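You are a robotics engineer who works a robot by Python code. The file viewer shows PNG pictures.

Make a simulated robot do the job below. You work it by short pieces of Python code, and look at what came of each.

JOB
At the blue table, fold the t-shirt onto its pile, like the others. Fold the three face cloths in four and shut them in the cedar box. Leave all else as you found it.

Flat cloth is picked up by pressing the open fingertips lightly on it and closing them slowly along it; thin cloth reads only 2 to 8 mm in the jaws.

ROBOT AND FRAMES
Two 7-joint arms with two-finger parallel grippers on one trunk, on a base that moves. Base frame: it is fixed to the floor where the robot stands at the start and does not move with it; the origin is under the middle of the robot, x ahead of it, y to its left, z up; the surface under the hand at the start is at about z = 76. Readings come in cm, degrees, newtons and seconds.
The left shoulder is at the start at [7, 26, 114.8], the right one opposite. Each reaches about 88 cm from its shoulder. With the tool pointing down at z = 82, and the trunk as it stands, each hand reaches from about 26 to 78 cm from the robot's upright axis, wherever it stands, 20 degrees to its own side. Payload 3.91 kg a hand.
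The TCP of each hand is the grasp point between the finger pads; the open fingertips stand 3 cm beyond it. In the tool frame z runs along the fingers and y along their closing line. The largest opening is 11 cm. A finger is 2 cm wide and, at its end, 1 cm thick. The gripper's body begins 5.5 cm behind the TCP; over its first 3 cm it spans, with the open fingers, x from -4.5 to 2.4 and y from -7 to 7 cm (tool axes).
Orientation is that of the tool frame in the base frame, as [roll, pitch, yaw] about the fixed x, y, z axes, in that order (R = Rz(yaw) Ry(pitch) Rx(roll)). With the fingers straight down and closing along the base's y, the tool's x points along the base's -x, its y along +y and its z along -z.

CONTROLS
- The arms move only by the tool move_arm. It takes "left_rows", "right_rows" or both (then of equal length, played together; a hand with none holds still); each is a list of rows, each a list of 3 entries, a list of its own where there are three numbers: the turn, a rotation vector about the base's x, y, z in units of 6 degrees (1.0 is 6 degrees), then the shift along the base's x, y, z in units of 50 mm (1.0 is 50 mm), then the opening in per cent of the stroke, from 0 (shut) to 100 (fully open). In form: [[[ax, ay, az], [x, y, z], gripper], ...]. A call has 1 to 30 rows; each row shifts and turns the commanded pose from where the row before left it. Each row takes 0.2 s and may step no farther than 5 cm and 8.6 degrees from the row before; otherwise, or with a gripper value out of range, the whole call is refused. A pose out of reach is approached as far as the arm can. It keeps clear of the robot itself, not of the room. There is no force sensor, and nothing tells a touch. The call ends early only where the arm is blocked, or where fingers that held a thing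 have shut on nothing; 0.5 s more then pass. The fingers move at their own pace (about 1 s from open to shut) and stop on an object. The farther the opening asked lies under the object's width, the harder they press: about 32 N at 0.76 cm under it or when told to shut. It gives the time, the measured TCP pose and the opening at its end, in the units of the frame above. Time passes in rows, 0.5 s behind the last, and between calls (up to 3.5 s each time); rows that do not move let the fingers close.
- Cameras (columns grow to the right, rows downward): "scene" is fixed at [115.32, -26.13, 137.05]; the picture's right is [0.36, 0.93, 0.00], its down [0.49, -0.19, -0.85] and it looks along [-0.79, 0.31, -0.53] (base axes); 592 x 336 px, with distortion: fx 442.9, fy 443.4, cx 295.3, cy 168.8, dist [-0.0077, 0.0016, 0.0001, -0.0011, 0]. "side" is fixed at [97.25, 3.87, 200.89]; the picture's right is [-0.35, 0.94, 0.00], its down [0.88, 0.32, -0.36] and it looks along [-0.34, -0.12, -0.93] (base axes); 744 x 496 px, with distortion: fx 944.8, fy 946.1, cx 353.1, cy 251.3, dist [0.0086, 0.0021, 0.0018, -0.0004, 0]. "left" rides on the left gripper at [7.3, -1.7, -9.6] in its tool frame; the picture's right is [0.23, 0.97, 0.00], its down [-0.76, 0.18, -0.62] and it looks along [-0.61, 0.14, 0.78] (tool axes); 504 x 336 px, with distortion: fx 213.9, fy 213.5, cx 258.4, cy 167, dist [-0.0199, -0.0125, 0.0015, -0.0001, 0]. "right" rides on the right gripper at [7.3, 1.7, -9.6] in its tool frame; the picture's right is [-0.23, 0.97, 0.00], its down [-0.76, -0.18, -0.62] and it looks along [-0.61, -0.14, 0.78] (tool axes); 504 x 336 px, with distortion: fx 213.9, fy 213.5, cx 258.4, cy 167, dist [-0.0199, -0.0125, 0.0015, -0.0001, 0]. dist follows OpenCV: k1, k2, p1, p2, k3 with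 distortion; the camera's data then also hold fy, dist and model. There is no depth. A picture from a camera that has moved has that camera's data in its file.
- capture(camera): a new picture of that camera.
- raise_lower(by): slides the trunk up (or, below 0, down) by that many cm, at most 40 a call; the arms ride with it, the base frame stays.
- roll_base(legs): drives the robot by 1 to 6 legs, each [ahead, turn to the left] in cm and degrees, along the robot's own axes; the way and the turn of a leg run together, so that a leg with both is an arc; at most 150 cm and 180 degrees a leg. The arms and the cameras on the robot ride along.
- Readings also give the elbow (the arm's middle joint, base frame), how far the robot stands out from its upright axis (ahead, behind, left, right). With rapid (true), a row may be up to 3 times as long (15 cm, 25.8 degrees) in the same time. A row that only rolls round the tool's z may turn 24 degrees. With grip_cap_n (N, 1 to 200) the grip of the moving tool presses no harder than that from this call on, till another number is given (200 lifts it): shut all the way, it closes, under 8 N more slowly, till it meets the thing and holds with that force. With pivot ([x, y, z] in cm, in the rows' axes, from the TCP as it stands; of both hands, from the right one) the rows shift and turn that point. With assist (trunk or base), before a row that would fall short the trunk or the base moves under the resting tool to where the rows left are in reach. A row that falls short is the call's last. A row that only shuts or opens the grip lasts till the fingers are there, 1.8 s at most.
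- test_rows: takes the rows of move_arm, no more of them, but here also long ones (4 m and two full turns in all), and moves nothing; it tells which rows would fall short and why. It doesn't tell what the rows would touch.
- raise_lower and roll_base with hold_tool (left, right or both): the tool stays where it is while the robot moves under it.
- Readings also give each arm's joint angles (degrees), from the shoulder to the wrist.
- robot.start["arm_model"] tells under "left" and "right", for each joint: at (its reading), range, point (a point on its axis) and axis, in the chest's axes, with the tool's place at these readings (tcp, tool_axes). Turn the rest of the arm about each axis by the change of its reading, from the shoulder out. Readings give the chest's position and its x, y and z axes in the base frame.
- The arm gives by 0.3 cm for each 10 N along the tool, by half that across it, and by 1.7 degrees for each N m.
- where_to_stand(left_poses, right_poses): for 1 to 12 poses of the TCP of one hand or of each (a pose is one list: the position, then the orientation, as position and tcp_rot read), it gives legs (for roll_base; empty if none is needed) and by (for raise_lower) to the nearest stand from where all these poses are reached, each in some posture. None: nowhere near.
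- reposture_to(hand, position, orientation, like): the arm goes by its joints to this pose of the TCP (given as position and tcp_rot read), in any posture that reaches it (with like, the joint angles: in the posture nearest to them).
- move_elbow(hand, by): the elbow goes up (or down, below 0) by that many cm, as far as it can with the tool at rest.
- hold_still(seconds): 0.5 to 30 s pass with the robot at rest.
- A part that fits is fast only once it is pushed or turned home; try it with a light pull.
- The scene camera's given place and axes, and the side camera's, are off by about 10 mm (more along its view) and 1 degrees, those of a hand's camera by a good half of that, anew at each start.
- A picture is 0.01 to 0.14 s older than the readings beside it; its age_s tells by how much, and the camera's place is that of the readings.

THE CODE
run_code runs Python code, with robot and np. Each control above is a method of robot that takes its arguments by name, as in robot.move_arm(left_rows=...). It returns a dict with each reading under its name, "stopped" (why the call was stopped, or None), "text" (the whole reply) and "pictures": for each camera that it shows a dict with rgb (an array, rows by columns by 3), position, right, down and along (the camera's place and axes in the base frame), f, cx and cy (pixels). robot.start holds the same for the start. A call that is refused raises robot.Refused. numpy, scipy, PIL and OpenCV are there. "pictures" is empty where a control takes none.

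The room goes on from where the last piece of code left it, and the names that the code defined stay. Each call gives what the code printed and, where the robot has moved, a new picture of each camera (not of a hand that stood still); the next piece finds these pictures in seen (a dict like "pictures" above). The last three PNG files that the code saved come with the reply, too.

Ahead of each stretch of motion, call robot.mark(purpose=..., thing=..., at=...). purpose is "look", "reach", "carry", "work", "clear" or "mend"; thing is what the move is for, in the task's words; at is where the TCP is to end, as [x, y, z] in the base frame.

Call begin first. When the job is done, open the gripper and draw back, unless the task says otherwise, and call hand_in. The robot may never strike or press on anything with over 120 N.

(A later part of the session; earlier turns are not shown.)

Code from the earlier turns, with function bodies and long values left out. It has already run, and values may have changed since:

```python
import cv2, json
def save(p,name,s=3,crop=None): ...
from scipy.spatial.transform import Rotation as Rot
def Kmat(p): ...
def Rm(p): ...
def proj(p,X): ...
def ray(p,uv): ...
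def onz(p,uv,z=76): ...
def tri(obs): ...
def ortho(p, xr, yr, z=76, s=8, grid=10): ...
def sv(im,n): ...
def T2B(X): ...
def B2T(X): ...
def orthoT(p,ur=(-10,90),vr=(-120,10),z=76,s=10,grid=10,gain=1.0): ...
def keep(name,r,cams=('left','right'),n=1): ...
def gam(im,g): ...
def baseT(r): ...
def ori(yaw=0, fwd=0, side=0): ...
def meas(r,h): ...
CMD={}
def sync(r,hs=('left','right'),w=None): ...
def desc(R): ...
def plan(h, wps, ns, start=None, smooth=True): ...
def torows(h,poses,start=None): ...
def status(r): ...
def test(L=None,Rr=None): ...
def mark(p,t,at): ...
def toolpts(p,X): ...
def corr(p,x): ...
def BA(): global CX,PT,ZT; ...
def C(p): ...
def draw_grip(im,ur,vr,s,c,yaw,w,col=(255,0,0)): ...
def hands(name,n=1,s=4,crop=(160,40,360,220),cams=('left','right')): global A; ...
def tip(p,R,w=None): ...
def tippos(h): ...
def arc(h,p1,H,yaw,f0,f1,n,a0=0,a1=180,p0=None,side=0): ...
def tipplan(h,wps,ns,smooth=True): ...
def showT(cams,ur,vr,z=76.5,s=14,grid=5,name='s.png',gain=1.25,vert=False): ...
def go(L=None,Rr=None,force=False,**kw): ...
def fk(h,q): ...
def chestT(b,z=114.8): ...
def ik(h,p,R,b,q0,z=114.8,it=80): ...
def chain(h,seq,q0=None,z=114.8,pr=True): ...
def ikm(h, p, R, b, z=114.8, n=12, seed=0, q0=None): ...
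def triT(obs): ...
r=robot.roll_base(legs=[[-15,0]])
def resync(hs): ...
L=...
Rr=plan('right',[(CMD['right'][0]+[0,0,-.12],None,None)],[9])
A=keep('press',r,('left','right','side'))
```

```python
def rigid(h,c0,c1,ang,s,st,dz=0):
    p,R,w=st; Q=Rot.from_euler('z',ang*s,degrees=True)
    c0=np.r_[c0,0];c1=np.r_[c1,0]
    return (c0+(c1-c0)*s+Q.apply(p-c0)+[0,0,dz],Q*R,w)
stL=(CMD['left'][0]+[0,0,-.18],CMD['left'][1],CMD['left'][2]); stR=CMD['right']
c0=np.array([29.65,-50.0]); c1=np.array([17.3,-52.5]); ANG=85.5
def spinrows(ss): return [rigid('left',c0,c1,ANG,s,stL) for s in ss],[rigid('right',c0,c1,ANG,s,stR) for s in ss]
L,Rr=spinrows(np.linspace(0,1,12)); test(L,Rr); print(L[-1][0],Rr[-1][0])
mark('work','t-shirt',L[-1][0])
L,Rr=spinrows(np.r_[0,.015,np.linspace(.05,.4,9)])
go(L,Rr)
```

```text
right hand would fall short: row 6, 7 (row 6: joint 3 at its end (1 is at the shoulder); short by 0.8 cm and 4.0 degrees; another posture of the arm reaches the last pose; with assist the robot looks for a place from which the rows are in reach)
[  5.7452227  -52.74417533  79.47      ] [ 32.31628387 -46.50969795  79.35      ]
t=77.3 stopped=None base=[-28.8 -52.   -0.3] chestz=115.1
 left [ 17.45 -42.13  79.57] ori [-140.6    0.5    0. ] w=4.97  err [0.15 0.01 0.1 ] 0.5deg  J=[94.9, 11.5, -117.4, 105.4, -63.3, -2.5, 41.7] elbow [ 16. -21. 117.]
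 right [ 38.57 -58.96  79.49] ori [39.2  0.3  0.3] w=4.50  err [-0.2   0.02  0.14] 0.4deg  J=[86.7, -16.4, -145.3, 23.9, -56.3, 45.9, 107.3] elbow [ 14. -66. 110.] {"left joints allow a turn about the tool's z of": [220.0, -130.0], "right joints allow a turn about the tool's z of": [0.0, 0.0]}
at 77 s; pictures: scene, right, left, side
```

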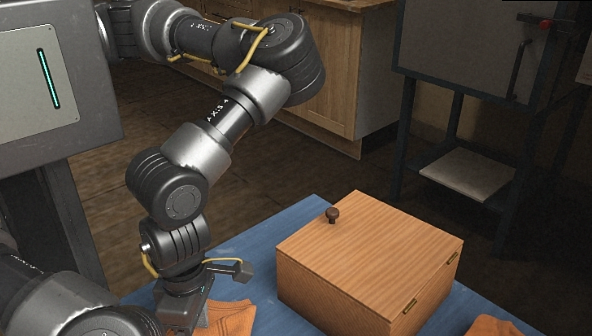

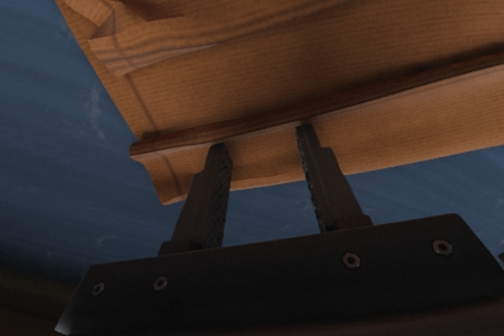

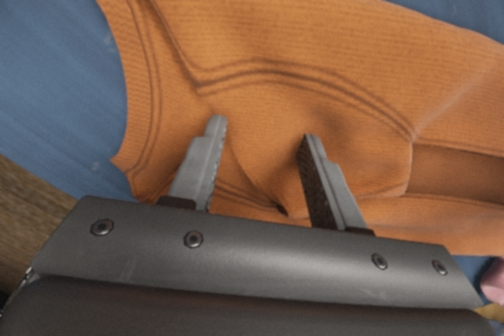

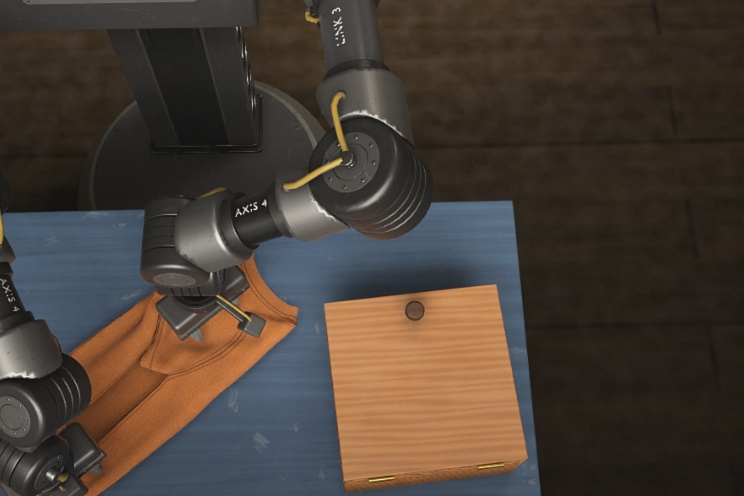

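```python
ss=np.r_[np.linspace(.43,.96,16),.985,1.0]
L,Rr=spinrows(ss)
off=lambda s: np.array([-3.0*np.sin(np.pi*min(1,((s-.4)/.6))**.65),-1.0*np.sin(np.pi*(s-.4)/.6),0])
L=[(p+off(s),R,w) for (p,R,w),s in zip(L,ss)];Rr=[(p+off(s),R,w) for (p,R,w),s in zip(Rr,ss)]
print([np.round(x[0][:2],1).tolist() for x in L])
go(L,Rr)
A=keep('spun',r,('left','right','side'))
showT(['left','right','side'],(-10,45),(-70,-35),s=14,gain=1.1,z=76.5)
```

```text
[[15.2, -42.7], [13.6, -43.4], [12.3, -44.1], [11.2, -44.8], [10.2, -45.5], [9.4, -46.2], [8.7, -46.9], [8.1, -47.6], [7.6, -48.2], [7.2, -48.8], [6.8, -49.4], [6.5, -50.0], [6.3, -50.6], [6.1, -51.1], [5.9, -51.6], [5.8, -52.2], [5.8, -52.5], [5.7, -52.7]]
Traceback (most recent call last):
  File "code38", line 7, in <module>
    go(L,Rr)
    ~~^^^^^^
  File "code20", line 13, in go
    if 'every row is in reach' not in t or 'short' in t: raise RuntimeError(t)
                                                         ^^^^^^^^^^^^^^^^^^^^^
RuntimeError: right hand would fall short: row 17 (row 17: joint 2, 3 at its end (1 is at the shoulder); short by 0.8 cm and 2.0 degrees; another posture of the arm reaches the last pose; with assist the robot looks for a place from which the rows are in reach)
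at 78 s; pictures: scene, side
```

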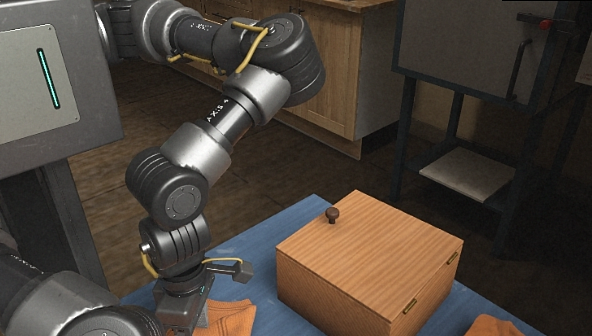

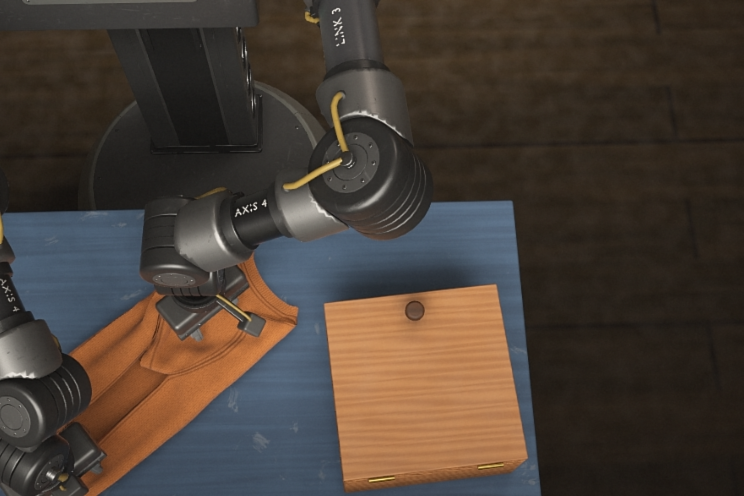

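```python
L,Rr=spinrows(ss)
off=lambda s: np.array([-3.0*np.sin(np.pi*min(1,((s-.4)/.6))**.65),-1.6*min(1,(s-.4)/.4),0])
L=[(p+off(s),R,w) for (p,R,w),s in zip(L,ss)];Rr=[(p+off(s),R,w) for (p,R,w),s in zip(Rr,ss)]
go(L,Rr)
A=keep('spun',r,('left','right','side'))
showT(['left','right','side'],(-10,45),(-70,-35),s=14,gain=1.1,z=76.5)
```

```text
t=81.6 stopped=None base=[-28.8 -52.   -0.3] chestz=115.1
 left [  5.82 -54.33  79.56] ori [-89.5   0.3   0.2] w=4.97  err [0.08 0.02 0.09] 0.4deg  J=[89.5, -8.1, -109.4, 111.1, -72.4, -7.5, 118.8] elbow [ 15. -34. 114.]
 right [ 32.34 -48.15  79.47] ori [90.6  0.1 -0.3] w=4.50  err [ 0.03 -0.04  0.12] 0.3deg  J=[90.8, -22.9, -138.6, 37.8, -55.8, 37.0, 71.3] elbow [ 12. -62. 113.] {"left joints allow a turn about the tool's z of": [300.0, -50.0], "right joints allow a turn about the tool's z of": [0.0, -250.0]}
at 82 s; pictures: scene, right, left, side, s.png
```

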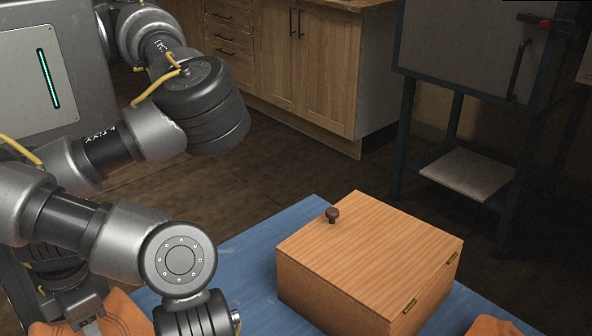

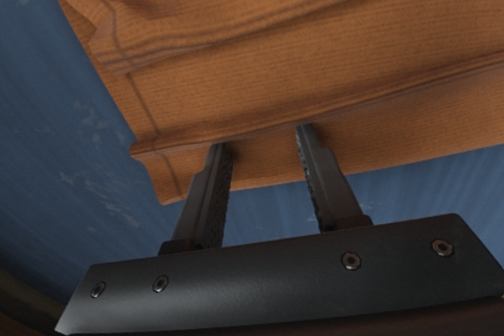

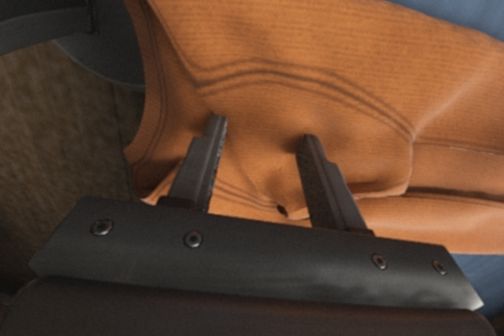

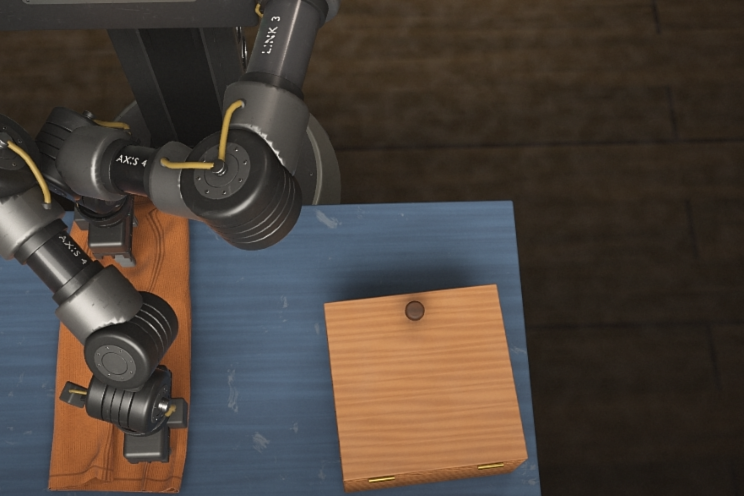

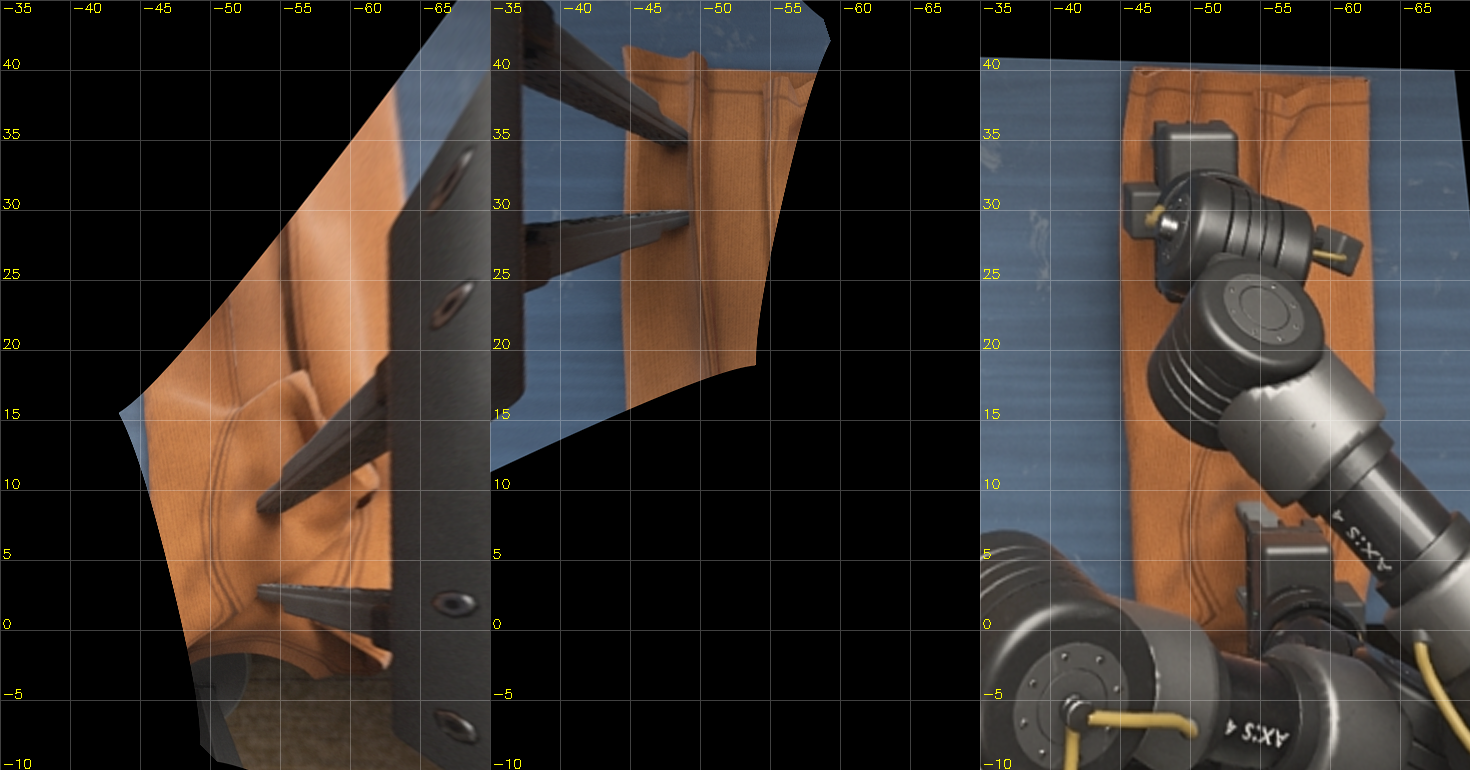

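```python
mark('reach','t-shirt',[38.4,-47.6,82])
L=tipplan('left',[([5.9,-54.2,79],None,None),([14,-48,84],ori(-90,0,-3),4),([33.3,-47.4,82.5],ori(-90,-7,-6),3.4)],[2,4,7])
Rr=tipplan('right',[([32.2,-48.4,79],None,None),([32,-60,83],ori(90,0,4),4),([33.0,-60.5,82.5],ori(90,-7,6),3.4)],[2,5,6])
go(L,Rr)
r=robot.roll_base(legs=[[5,0]]); sync(r); status(r)
A=keep('hem_hover',r,('left','right','side'),n=2)
showT(['left','right'],(25,48),(-70,-38),s=22,gain=1.2,z=76.6,grid=2)
```

```text
t=85.1 stopped=None base=[-28.8 -52.   -0.3] chestz=115.0
 left [ 33.82 -47.19  85.4 ] ori [-90.1  -7.   -5.8] w=3.37  err [ 0.16 -0.1  -0.06] 0.2deg  J=[96.7, -6.5, -125.3, 47.0, -65.0, 37.9, 58.3] elbow [ 15. -33. 118.]
 right [ 33.39 -60.81  85.47] ori [90.1 -6.8  6.2] w=3.29  err [ 0.02 -0.    0.01] 0.3deg  J=[98.4, 0.1, -124.7, 56.1, -62.4, 34.8, 60.3] elbow [ 16. -76. 119.] {"left joints allow a turn about the tool's z of": [250.0, -130.0], "right joints allow a turn about the tool's z of": [130.0, -250.0]}
t=86.6 stopped=None base=[-24.2 -52.1  -0.1] chestz=115.0
 left [ 38.96 -47.1   85.3 ] ori [-90.   -7.1  -5.7] w=3.37  err [0. 0. 0.] 0.0deg  J=[96.6, -6.5, -125.4, 46.9, -65.0, 37.9, 58.3] elbow [ 20. -33. 118.]
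 right [ 38.57 -60.75  85.38] ori [90.1 -6.9  6.2] w=3.29  err [0. 0. 0.] 0.0deg  J=[98.4, 0.0, -124.8, 56.0, -62.4, 34.9, 60.2] elbow [ 21. -76. 119.]
at 87 s; pictures: scene, right, left, side, s.png
```

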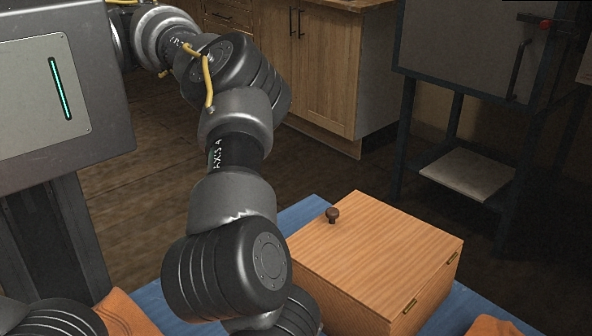

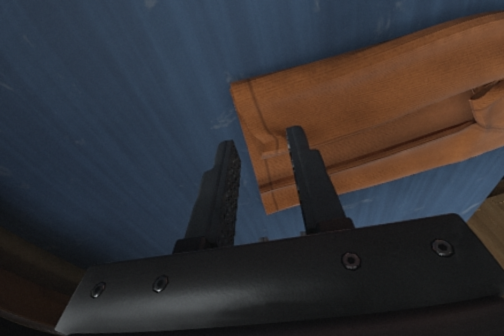

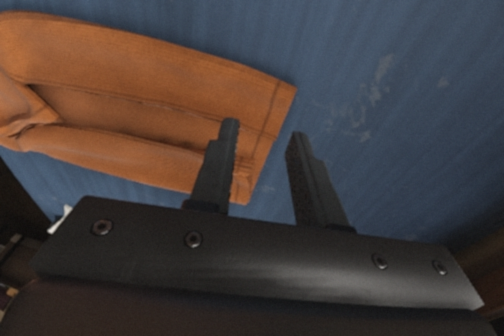

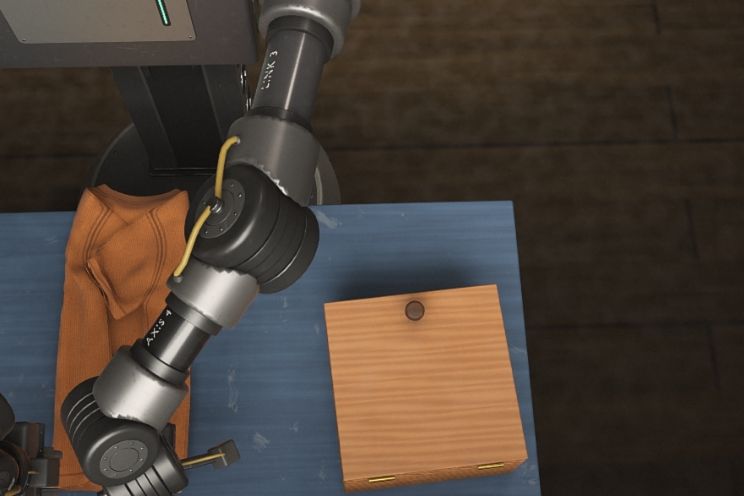

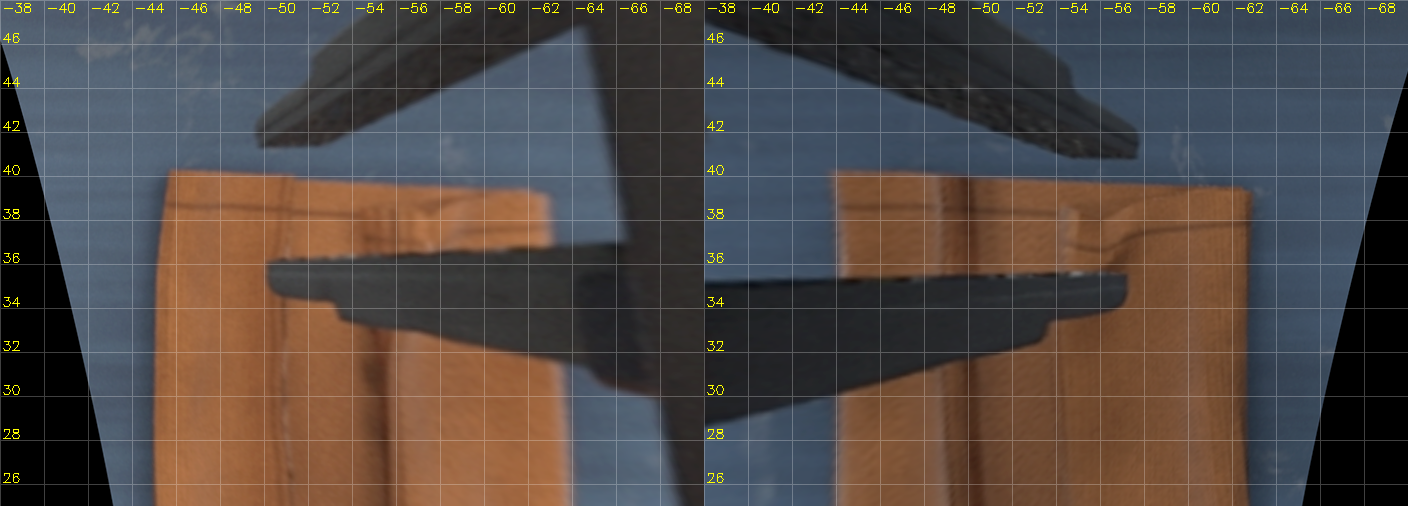

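```python
for h in CMD: CMD[h]=(CMD[h][0]+[.12,0,-.06],CMD[h][1],3.4)
L=tipplan('left',[([38.55,-47.8,78.5],ori(-93,-5.5,-5),3.4),([38.55,-47.8,76.18],None,None)],[3,4])
Rr=tipplan('right',[([37.85,-60.7,78.5],ori(87,-5.5,5),3.4),([37.85,-60.7,76.18],None,None)],[3,4])
go(L,Rr)
hands('hem_touch')
```

```text
t=88.3 stopped=None base=[-24.2 -52.1  -0.1] chestz=115.0
 left [ 38.54 -47.51  79.58] ori [-93.1  -5.4  -5.2] w=3.37  err [-0.3   0.03  0.43] 0.3deg  J=[90.6, -7.7, -127.0, 44.5, -60.6, 33.2, 56.4] elbow [ 20. -34. 114.]
 right [ 37.91 -60.93  79.65] ori [87.  -5.   5.1] w=3.29  err [-0.23  0.03  0.5 ] 0.5deg  J=[92.2, 0.0, -124.4, 54.9, -60.0, 27.8, 63.2] elbow [ 21. -76. 115.] {"left joints allow a turn about the tool's z of": [250.0, -150.0], "right joints allow a turn about the tool's z of": [130.0, -250.0]}
at 88 s; pictures: scene, right, left, side, h.png
```

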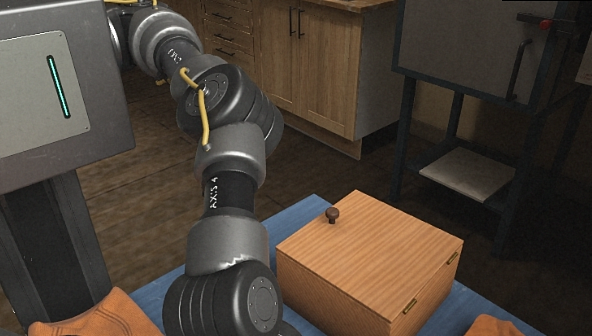

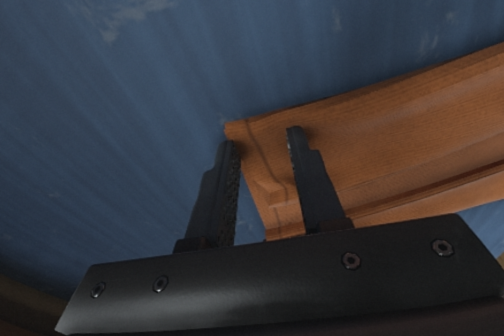

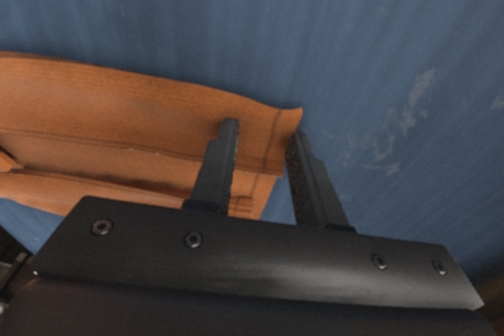

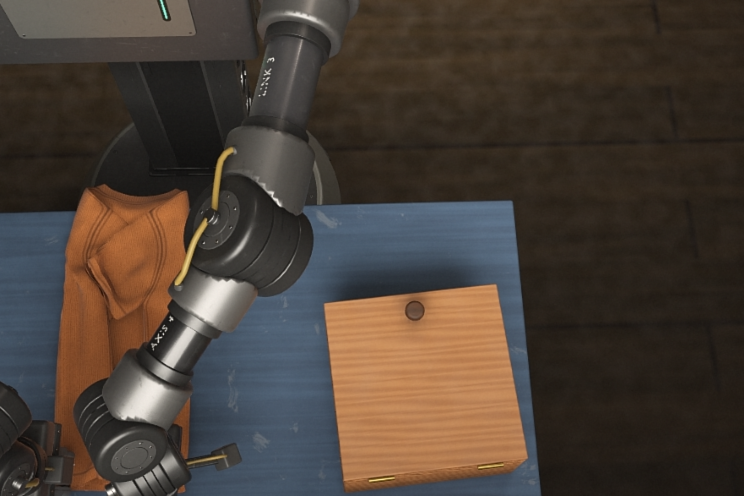

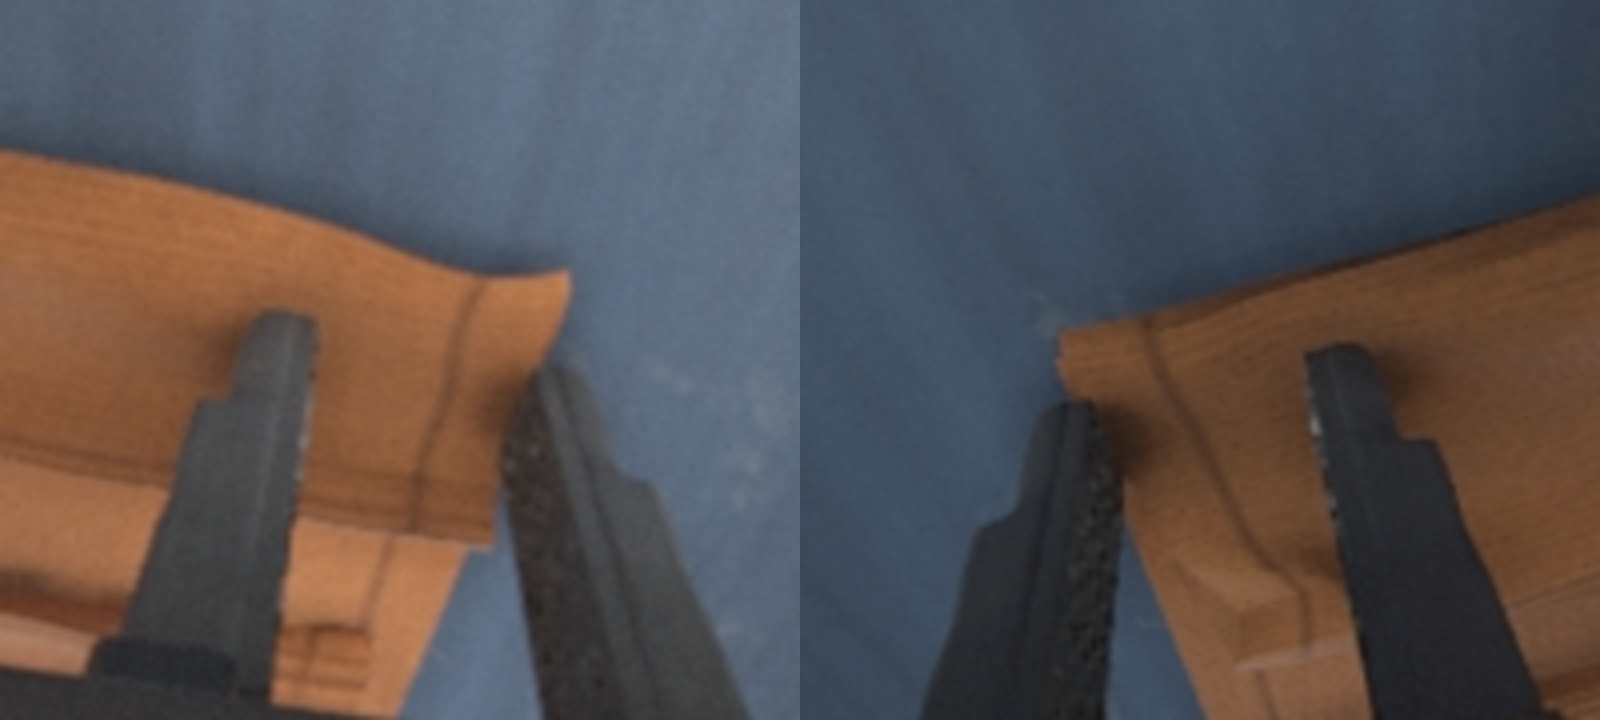

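```python
mark('work','t-shirt',[37.5,-47.6,79.3])
L=tipplan('left',[([38.7,-47.8,77.6],None,3.4),([39.35,-47.8,77.4],None,3.8),([39.35,-47.8,76.2],None,None)],[1,2,3],smooth=False)
Rr=tipplan('right',[([38.0,-60.7,77.6],None,3.4),([38.65,-60.7,77.4],None,3.8),([38.65,-60.7,76.2],None,None)],[1,2,3],smooth=False)
go(L,Rr)
hands('hem_touch2')
```

```text
t=89.8 stopped=None base=[-24.2 -52.1  -0.1] chestz=115.0
 left [ 39.37 -47.58  79.31] ori [-93.1  -5.4  -5.2] w=3.65  err [-0.26 -0.04  0.14] 0.3deg  J=[89.8, -9.7, -129.5, 39.8, -60.3, 36.4, 54.8] elbow [ 20. -35. 113.]
 right [ 38.72 -60.96  79.33] ori [87.  -5.5  5. ] w=3.80  err [-0.21  0.01  0.16] 0.1deg  J=[91.5, -1.7, -125.8, 50.5, -60.2, 30.4, 61.3] elbow [ 21. -75. 114.] {"left joints allow a turn about the tool's z of": [240.0, -140.0], "right joints allow a turn about the tool's z of": [130.0, -250.0]}
at 90 s; pictures: scene, right, left, side, h.png
```

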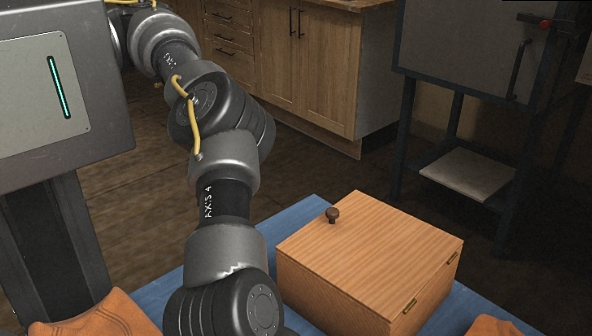

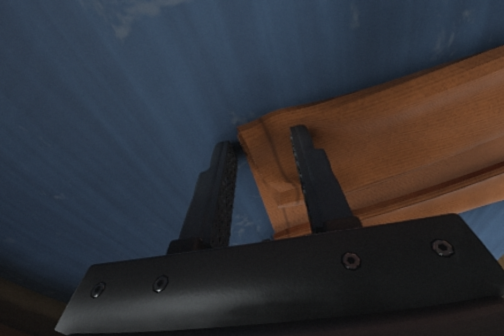

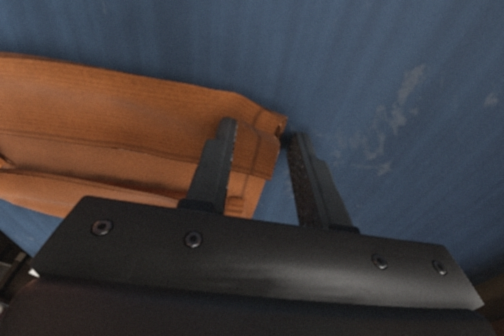

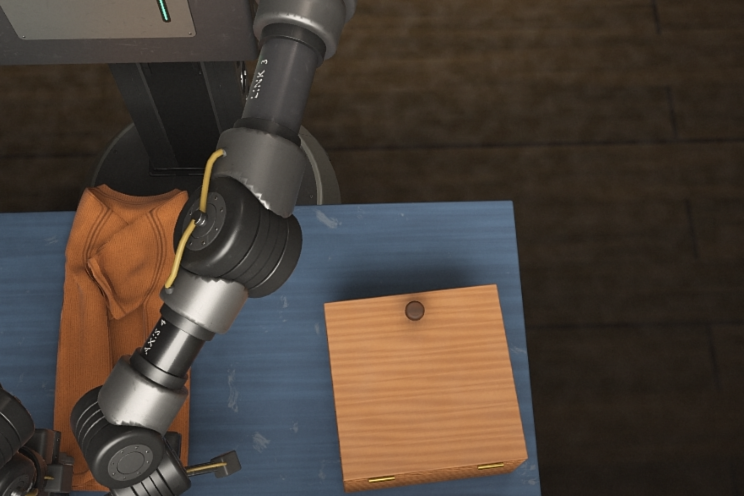

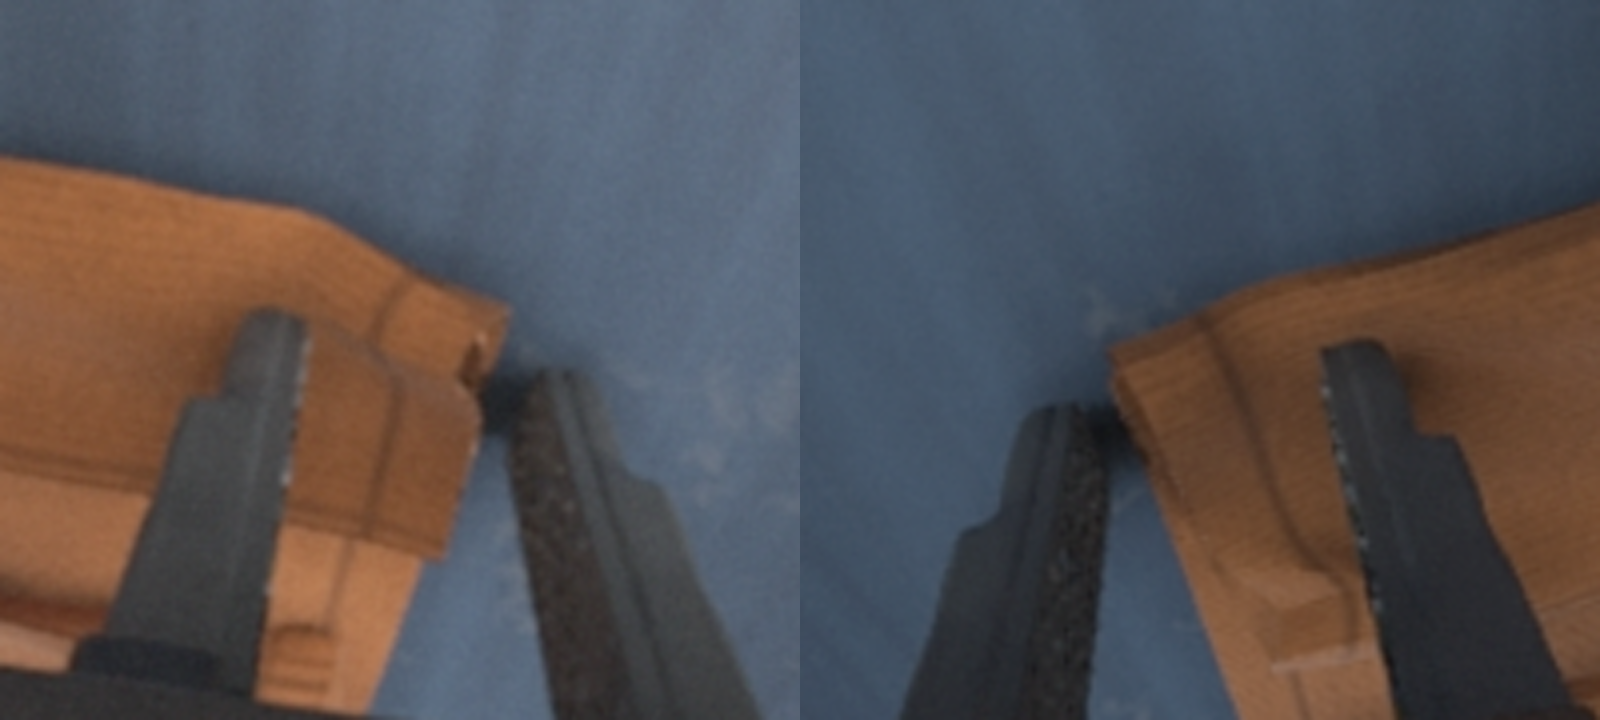

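```python
L=tipplan('left',[(None,None,3.3),([37.95,-47.73,76.28],None,0.4),([37.75,-47.72,76.3],None,0),(None,None,0)],[1,7,1,1],smooth=False)
Rr=tipplan('right',[(None,None,3.3),([37.25,-60.63,76.28],None,0.4),([37.05,-60.62,76.3],None,0),(None,None,0)],[1,7,1,1],smooth=False)
go(L,Rr)
hands('hem_pinch')
```

```text
t=92.3 stopped=None base=[-24.2 -52.1  -0.1] chestz=115.0
 left [ 37.84 -47.42  79.49] ori [-93.1  -5.3  -5.3] w=0.34  err [-0.19  0.04  0.22] 0.4deg  J=[90.9, -5.6, -124.1, 48.9, -61.3, 29.7, 57.5] elbow [ 21. -32. 114.]
 right [ 37.08 -60.83  79.49] ori [87.  -5.5  5. ] w=0.40  err [-0.26  0.05  0.22] 0.1deg  J=[92.2, 1.1, -122.7, 57.7, -60.8, 26.0, 64.2] elbow [ 21. -76. 115.] {"left joints allow a turn about the tool's z of": [250.0, -140.0], "right joints allow a turn about the tool's z of": [120.0, -250.0]}
at 92 s; pictures: scene, right, left, side, h.png
```

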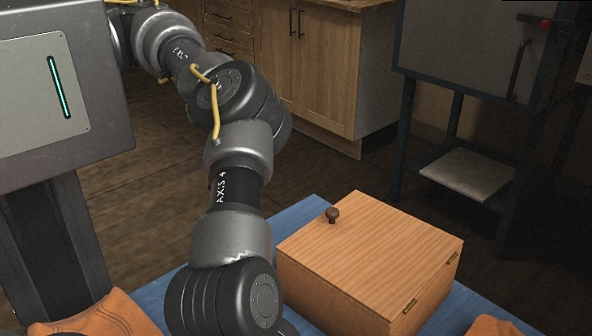

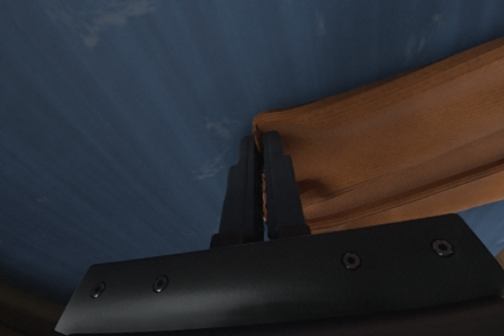

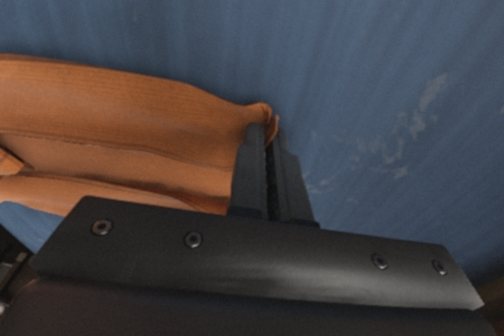

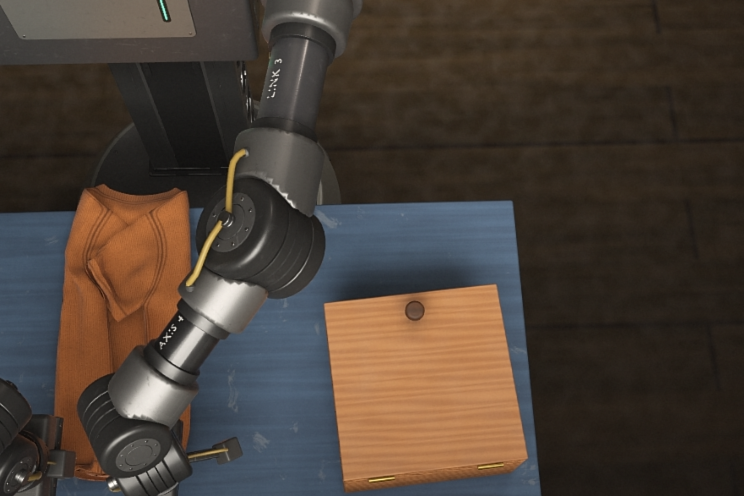

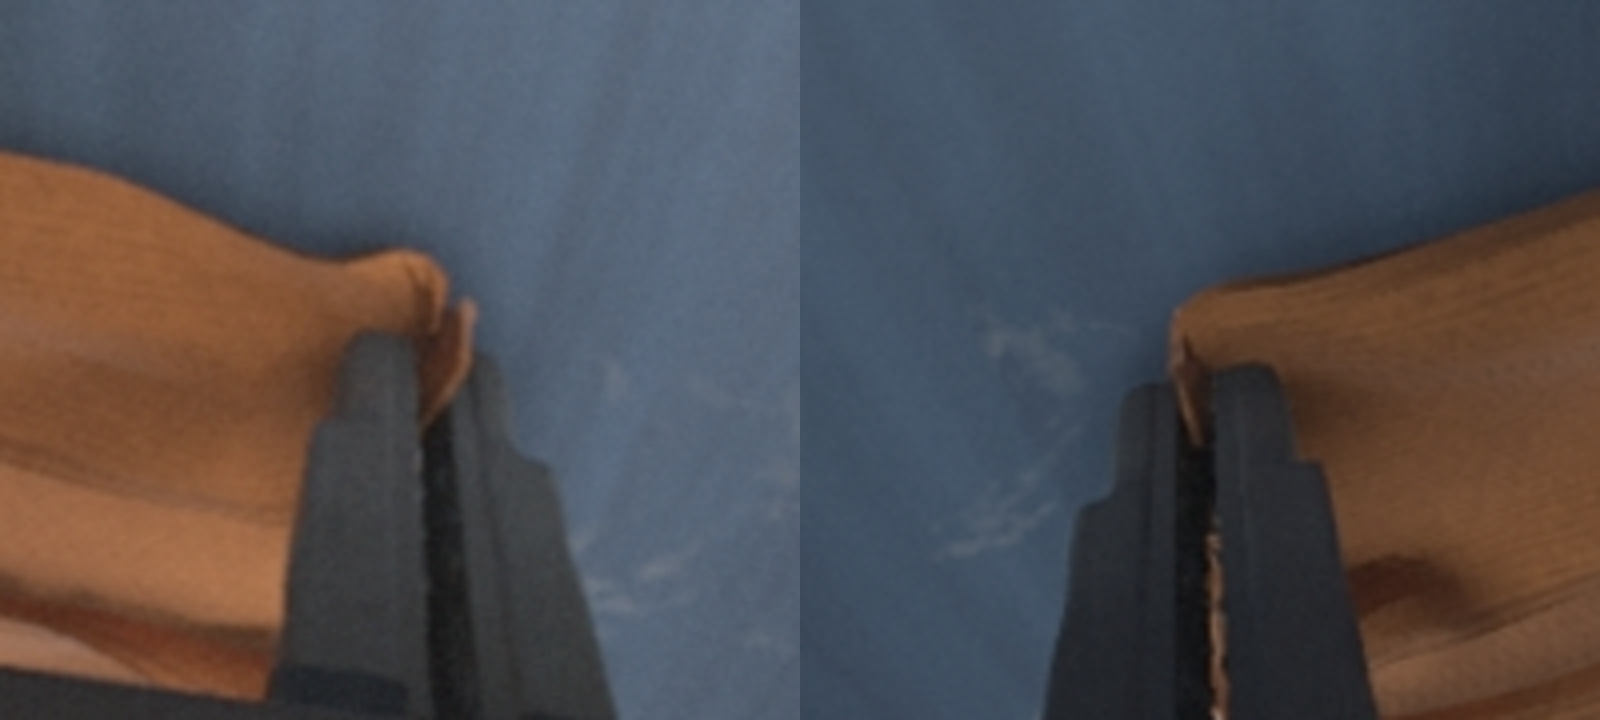

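```python
for h in CMD: CMD[h]=(CMD[h][0]+[-.2,0,.05],CMD[h][1],0)
mark('work','t-shirt',[-2.5,-47.4,80])
L=tipplan('left',[([37,-47.7,79.5],ori(-92,2,-6),0),([33.5,-47.3,85.8],ori(-90,18,-8),0)],[3,5])
Rr=tipplan('right',[([36.5,-60.6,79.5],ori(88,2,6),0),([33.5,-60.3,85.8],ori(90,18,8),0)],[3,5])
go(L,Rr)
hands('hem_up',crop=(60,0,460,240),s=2)
```

```text
t=94.5 stopped=None base=[-24.2 -52.1  -0.1] chestz=115.0
 left [ 32.62 -46.86  88.68] ori [-89.9  18.2  -8.1] w=0.32  err [0.04 0.03 0.06] 0.2deg  J=[102.2, 11.3, -111.6, 99.4, -60.3, -9.2, 87.6] elbow [ 20. -22. 122.]
 right [ 32.55 -60.66  88.75] ori [90.  17.9  8.2] w=0.38  err [-0.03  0.05  0.13] 0.3deg  J=[103.7, 15.5, -114.1, 102.5, -57.9, -8.7, 85.8] elbow [ 20. -86. 123.] {"left joints allow a turn about the tool's z of": [270.0, -90.0], "right joints allow a turn about the tool's z of": [90.0, -270.0]}
at 95 s; pictures: scene, right, left, side, h.png
```

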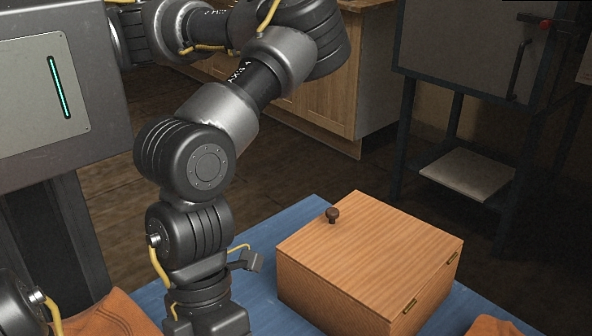

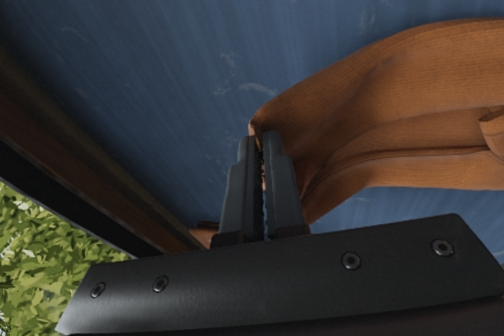

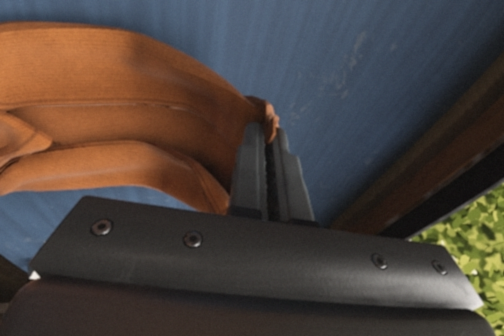

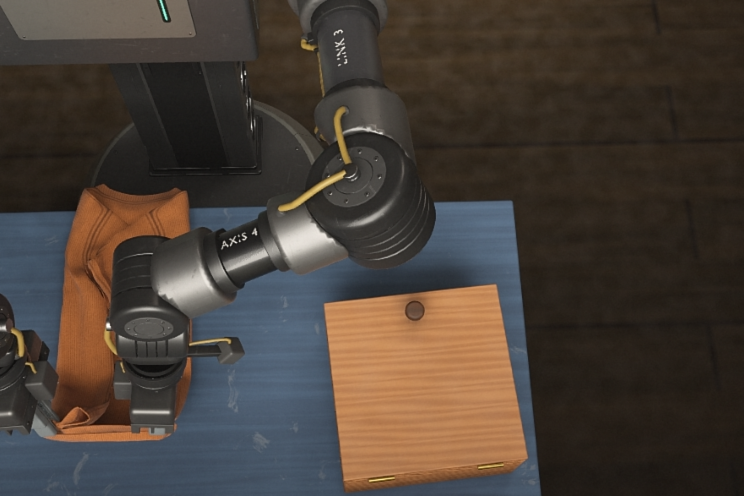

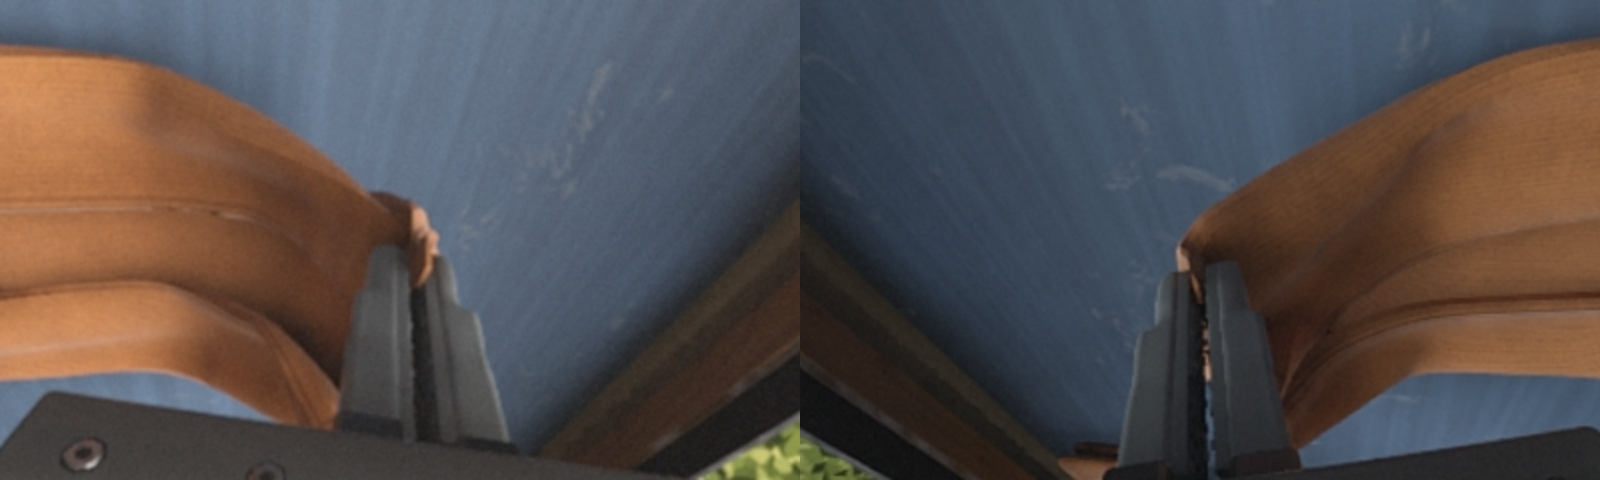

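```python
def roll(legs,**kw):
    global r
    r=robot.roll_base(legs=legs,**kw); ex={k:v for k,v in r.items() if k not in robot.start}
    if ex or r['stopped']: print(ex,r['stopped'])
    r=robot.hold_still(seconds=.5); sync(r); status(r)
roll([[-28,0]])
A=keep('hem_mid',r,('left','right','side'))
showT(['side'],(-12,30),(-70,-38),s=18,gain=1.0,z=76.6,grid=2)
```

```text
t=97.6 stopped=None base=[-52.5 -52.3   0.1] chestz=115.0
 left [  4.35 -46.82  88.68] ori [-89.9  18.1  -8.1] w=0.32  err [0. 0. 0.] 0.0deg  J=[102.1, 11.3, -111.6, 99.3, -60.3, -9.1, 87.5] elbow [ -8. -22. 122.]
 right [  4.35 -60.61  88.7 ] ori [90.1 17.8  8.3] w=0.38  err [0. 0. 0.] 0.0deg  J=[103.6, 15.5, -114.1, 102.3, -57.9, -8.6, 85.6] elbow [ -9. -85. 123.]
at 98 s; pictures: scene, right, left, side, s.png
```

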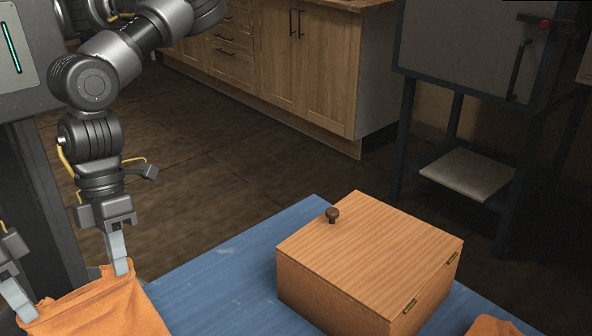

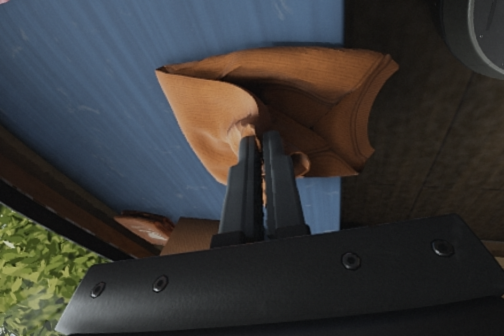

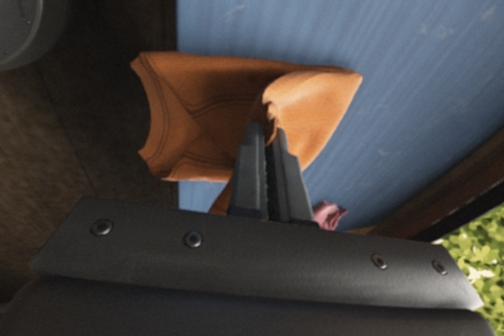

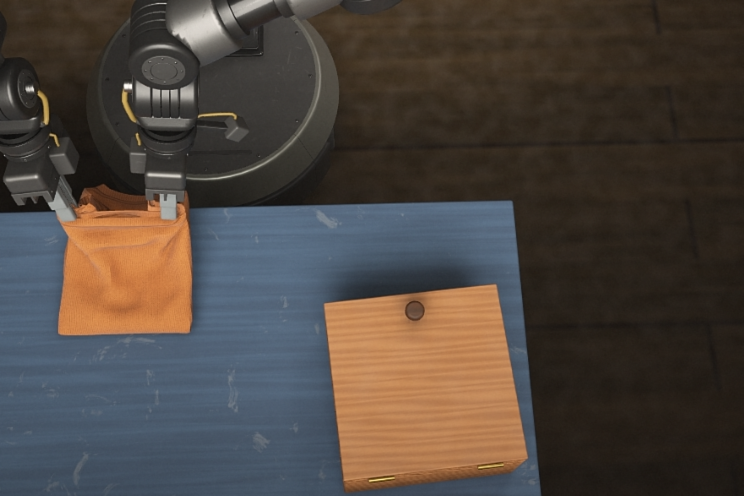

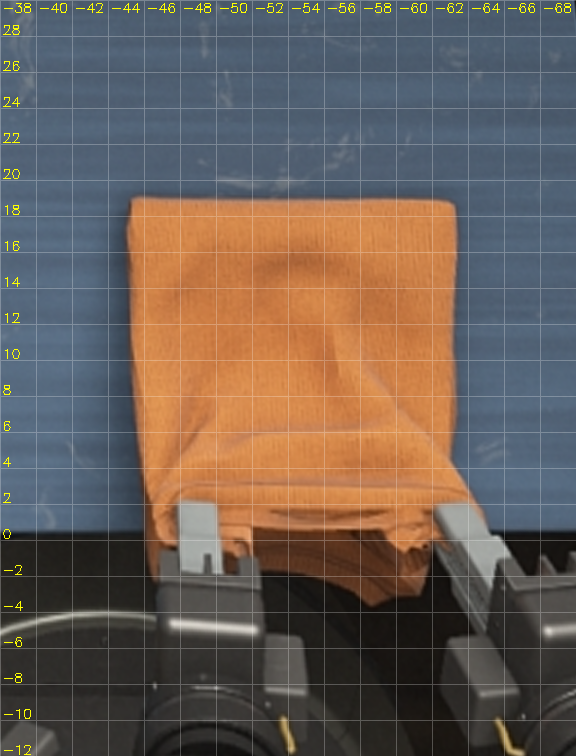

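```python
a=cv2.resize(gam(A['left']['rgb'],1.4)[30:220,100:290],None,fx=4,fy=4,interpolation=cv2.INTER_CUBIC)
b_=cv2.resize(gam(A['right']['rgb'],1.7)[30:220,240:430],None,fx=4,fy=4,interpolation=cv2.INTER_CUBIC)
sv(np.hstack([a,b_]),'s.png')
for n,l,rr in (('Lcorner',(140,52),(358,175)),('Ltip',(130,65),(374,149)),('Rtip',(138,152),(398,65)),('Rcorner',(162,180),(390,53))):
    print(n,triT([(A['left'],l),(A['right'],rr)]))
print(B2T(onz(C(A['left']),[[177,20],[178,200]])),B2T(onz(C(A['right']),[[343,20],[340,220]])))
def oz(yaw,fwd,sp): return Rot.from_euler('z',sp,degrees=True)*ori(yaw,fwd)
for fw in(50,60,70):
    L=tipplan('left',[([1.5,-47.2,82],oz(-85,35,-7),0),([-.5,-47.4,78],oz(-90,fw,-11),0),([-3,-47.4,75],None,7),([-.4,-47.4,75],None,7),([-.4,-47.4,76.5],None,0)],[3,4,2,2,2])
    Rr=tipplan('right',[([1.5,-60.2,82],oz(85,35,7),0),([-.5,-60,78],oz(90,fw,11),0),([-3,-60,75],None,7),([-.4,-60,75],None,7),([-.4,-60,76.5],None,0)],[3,4,2,2,2])
    test(L,Rr)
```

```text
Lcorner (array([ -2.2, -46.4,  76.7]), [array([4.1, 0.3]), array([2.5, 0.3])])
Ltip (array([ -3.7, -48.7,  74.3]), [array([0.5, 0. ]), array([0.4, 0. ])])
Rtip (array([ -4.4, -59.3,  74.7]), [array([ 0.1, -0. ]), array([ 0.2, -0. ])])
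Rcorner (array([ -2.4, -61.7,  77.5]), [array([-5.3,  1.1]), array([-9.5,  1.1])])
[[  0.26949751 -43.91489031  76.        ]
 [  0.08646821 -68.75496923  76.        ]] [[ 2.68649141e-01 -6.39941256e+01  7.60000000e+01]
 [ 6.59888164e-03 -3.28080109e+01  7.60000000e+01]]
right hand would fall short: row 8, 9 (row 8: the arm would meet the other arm; short by 1.6 cm and 0.0 degrees; another posture of the arm reaches the last pose; with assist the robot looks for a place from which the rows are in reach)
left hand would fall short: row 6, 7, 8, 9 (row 6: the arm would meet the other arm; short by 1.3 cm and 7.0 degrees; another posture of the arm reaches the last pose; with assist the robot looks for a place from which the rows are in reach)
right hand would fall short: row 7, 8, 9 (row 7: joint 3, 5 at its end (1 is at the shoulder); short by 1.2 cm and 5.0 degrees; another posture of the arm reaches the last pose; with assist the robot looks for a place from which the rows are in reach)
left hand would fall short: row 6, 7, 8, 9, 10, 11, 12, 13 (row 6: joint 2, 3, 5 at its end (1 is at the shoulder); short by 0.8 cm and 5.0 degrees; another posture of the arm reaches the last pose; with assist the robot looks for a place from which the rows are in reach)
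right hand would fall short: row 5, 6, 7, 8, 9, 10, 11, 12, 13 (row 5: the arm would meet the other arm; short by 0.7 cm and 4.0 degrees; another posture of the arm reaches the last pose; with assist the robot looks for a place from which the rows are in reach)
at 98 s; pictures: scene, side, s.png
```

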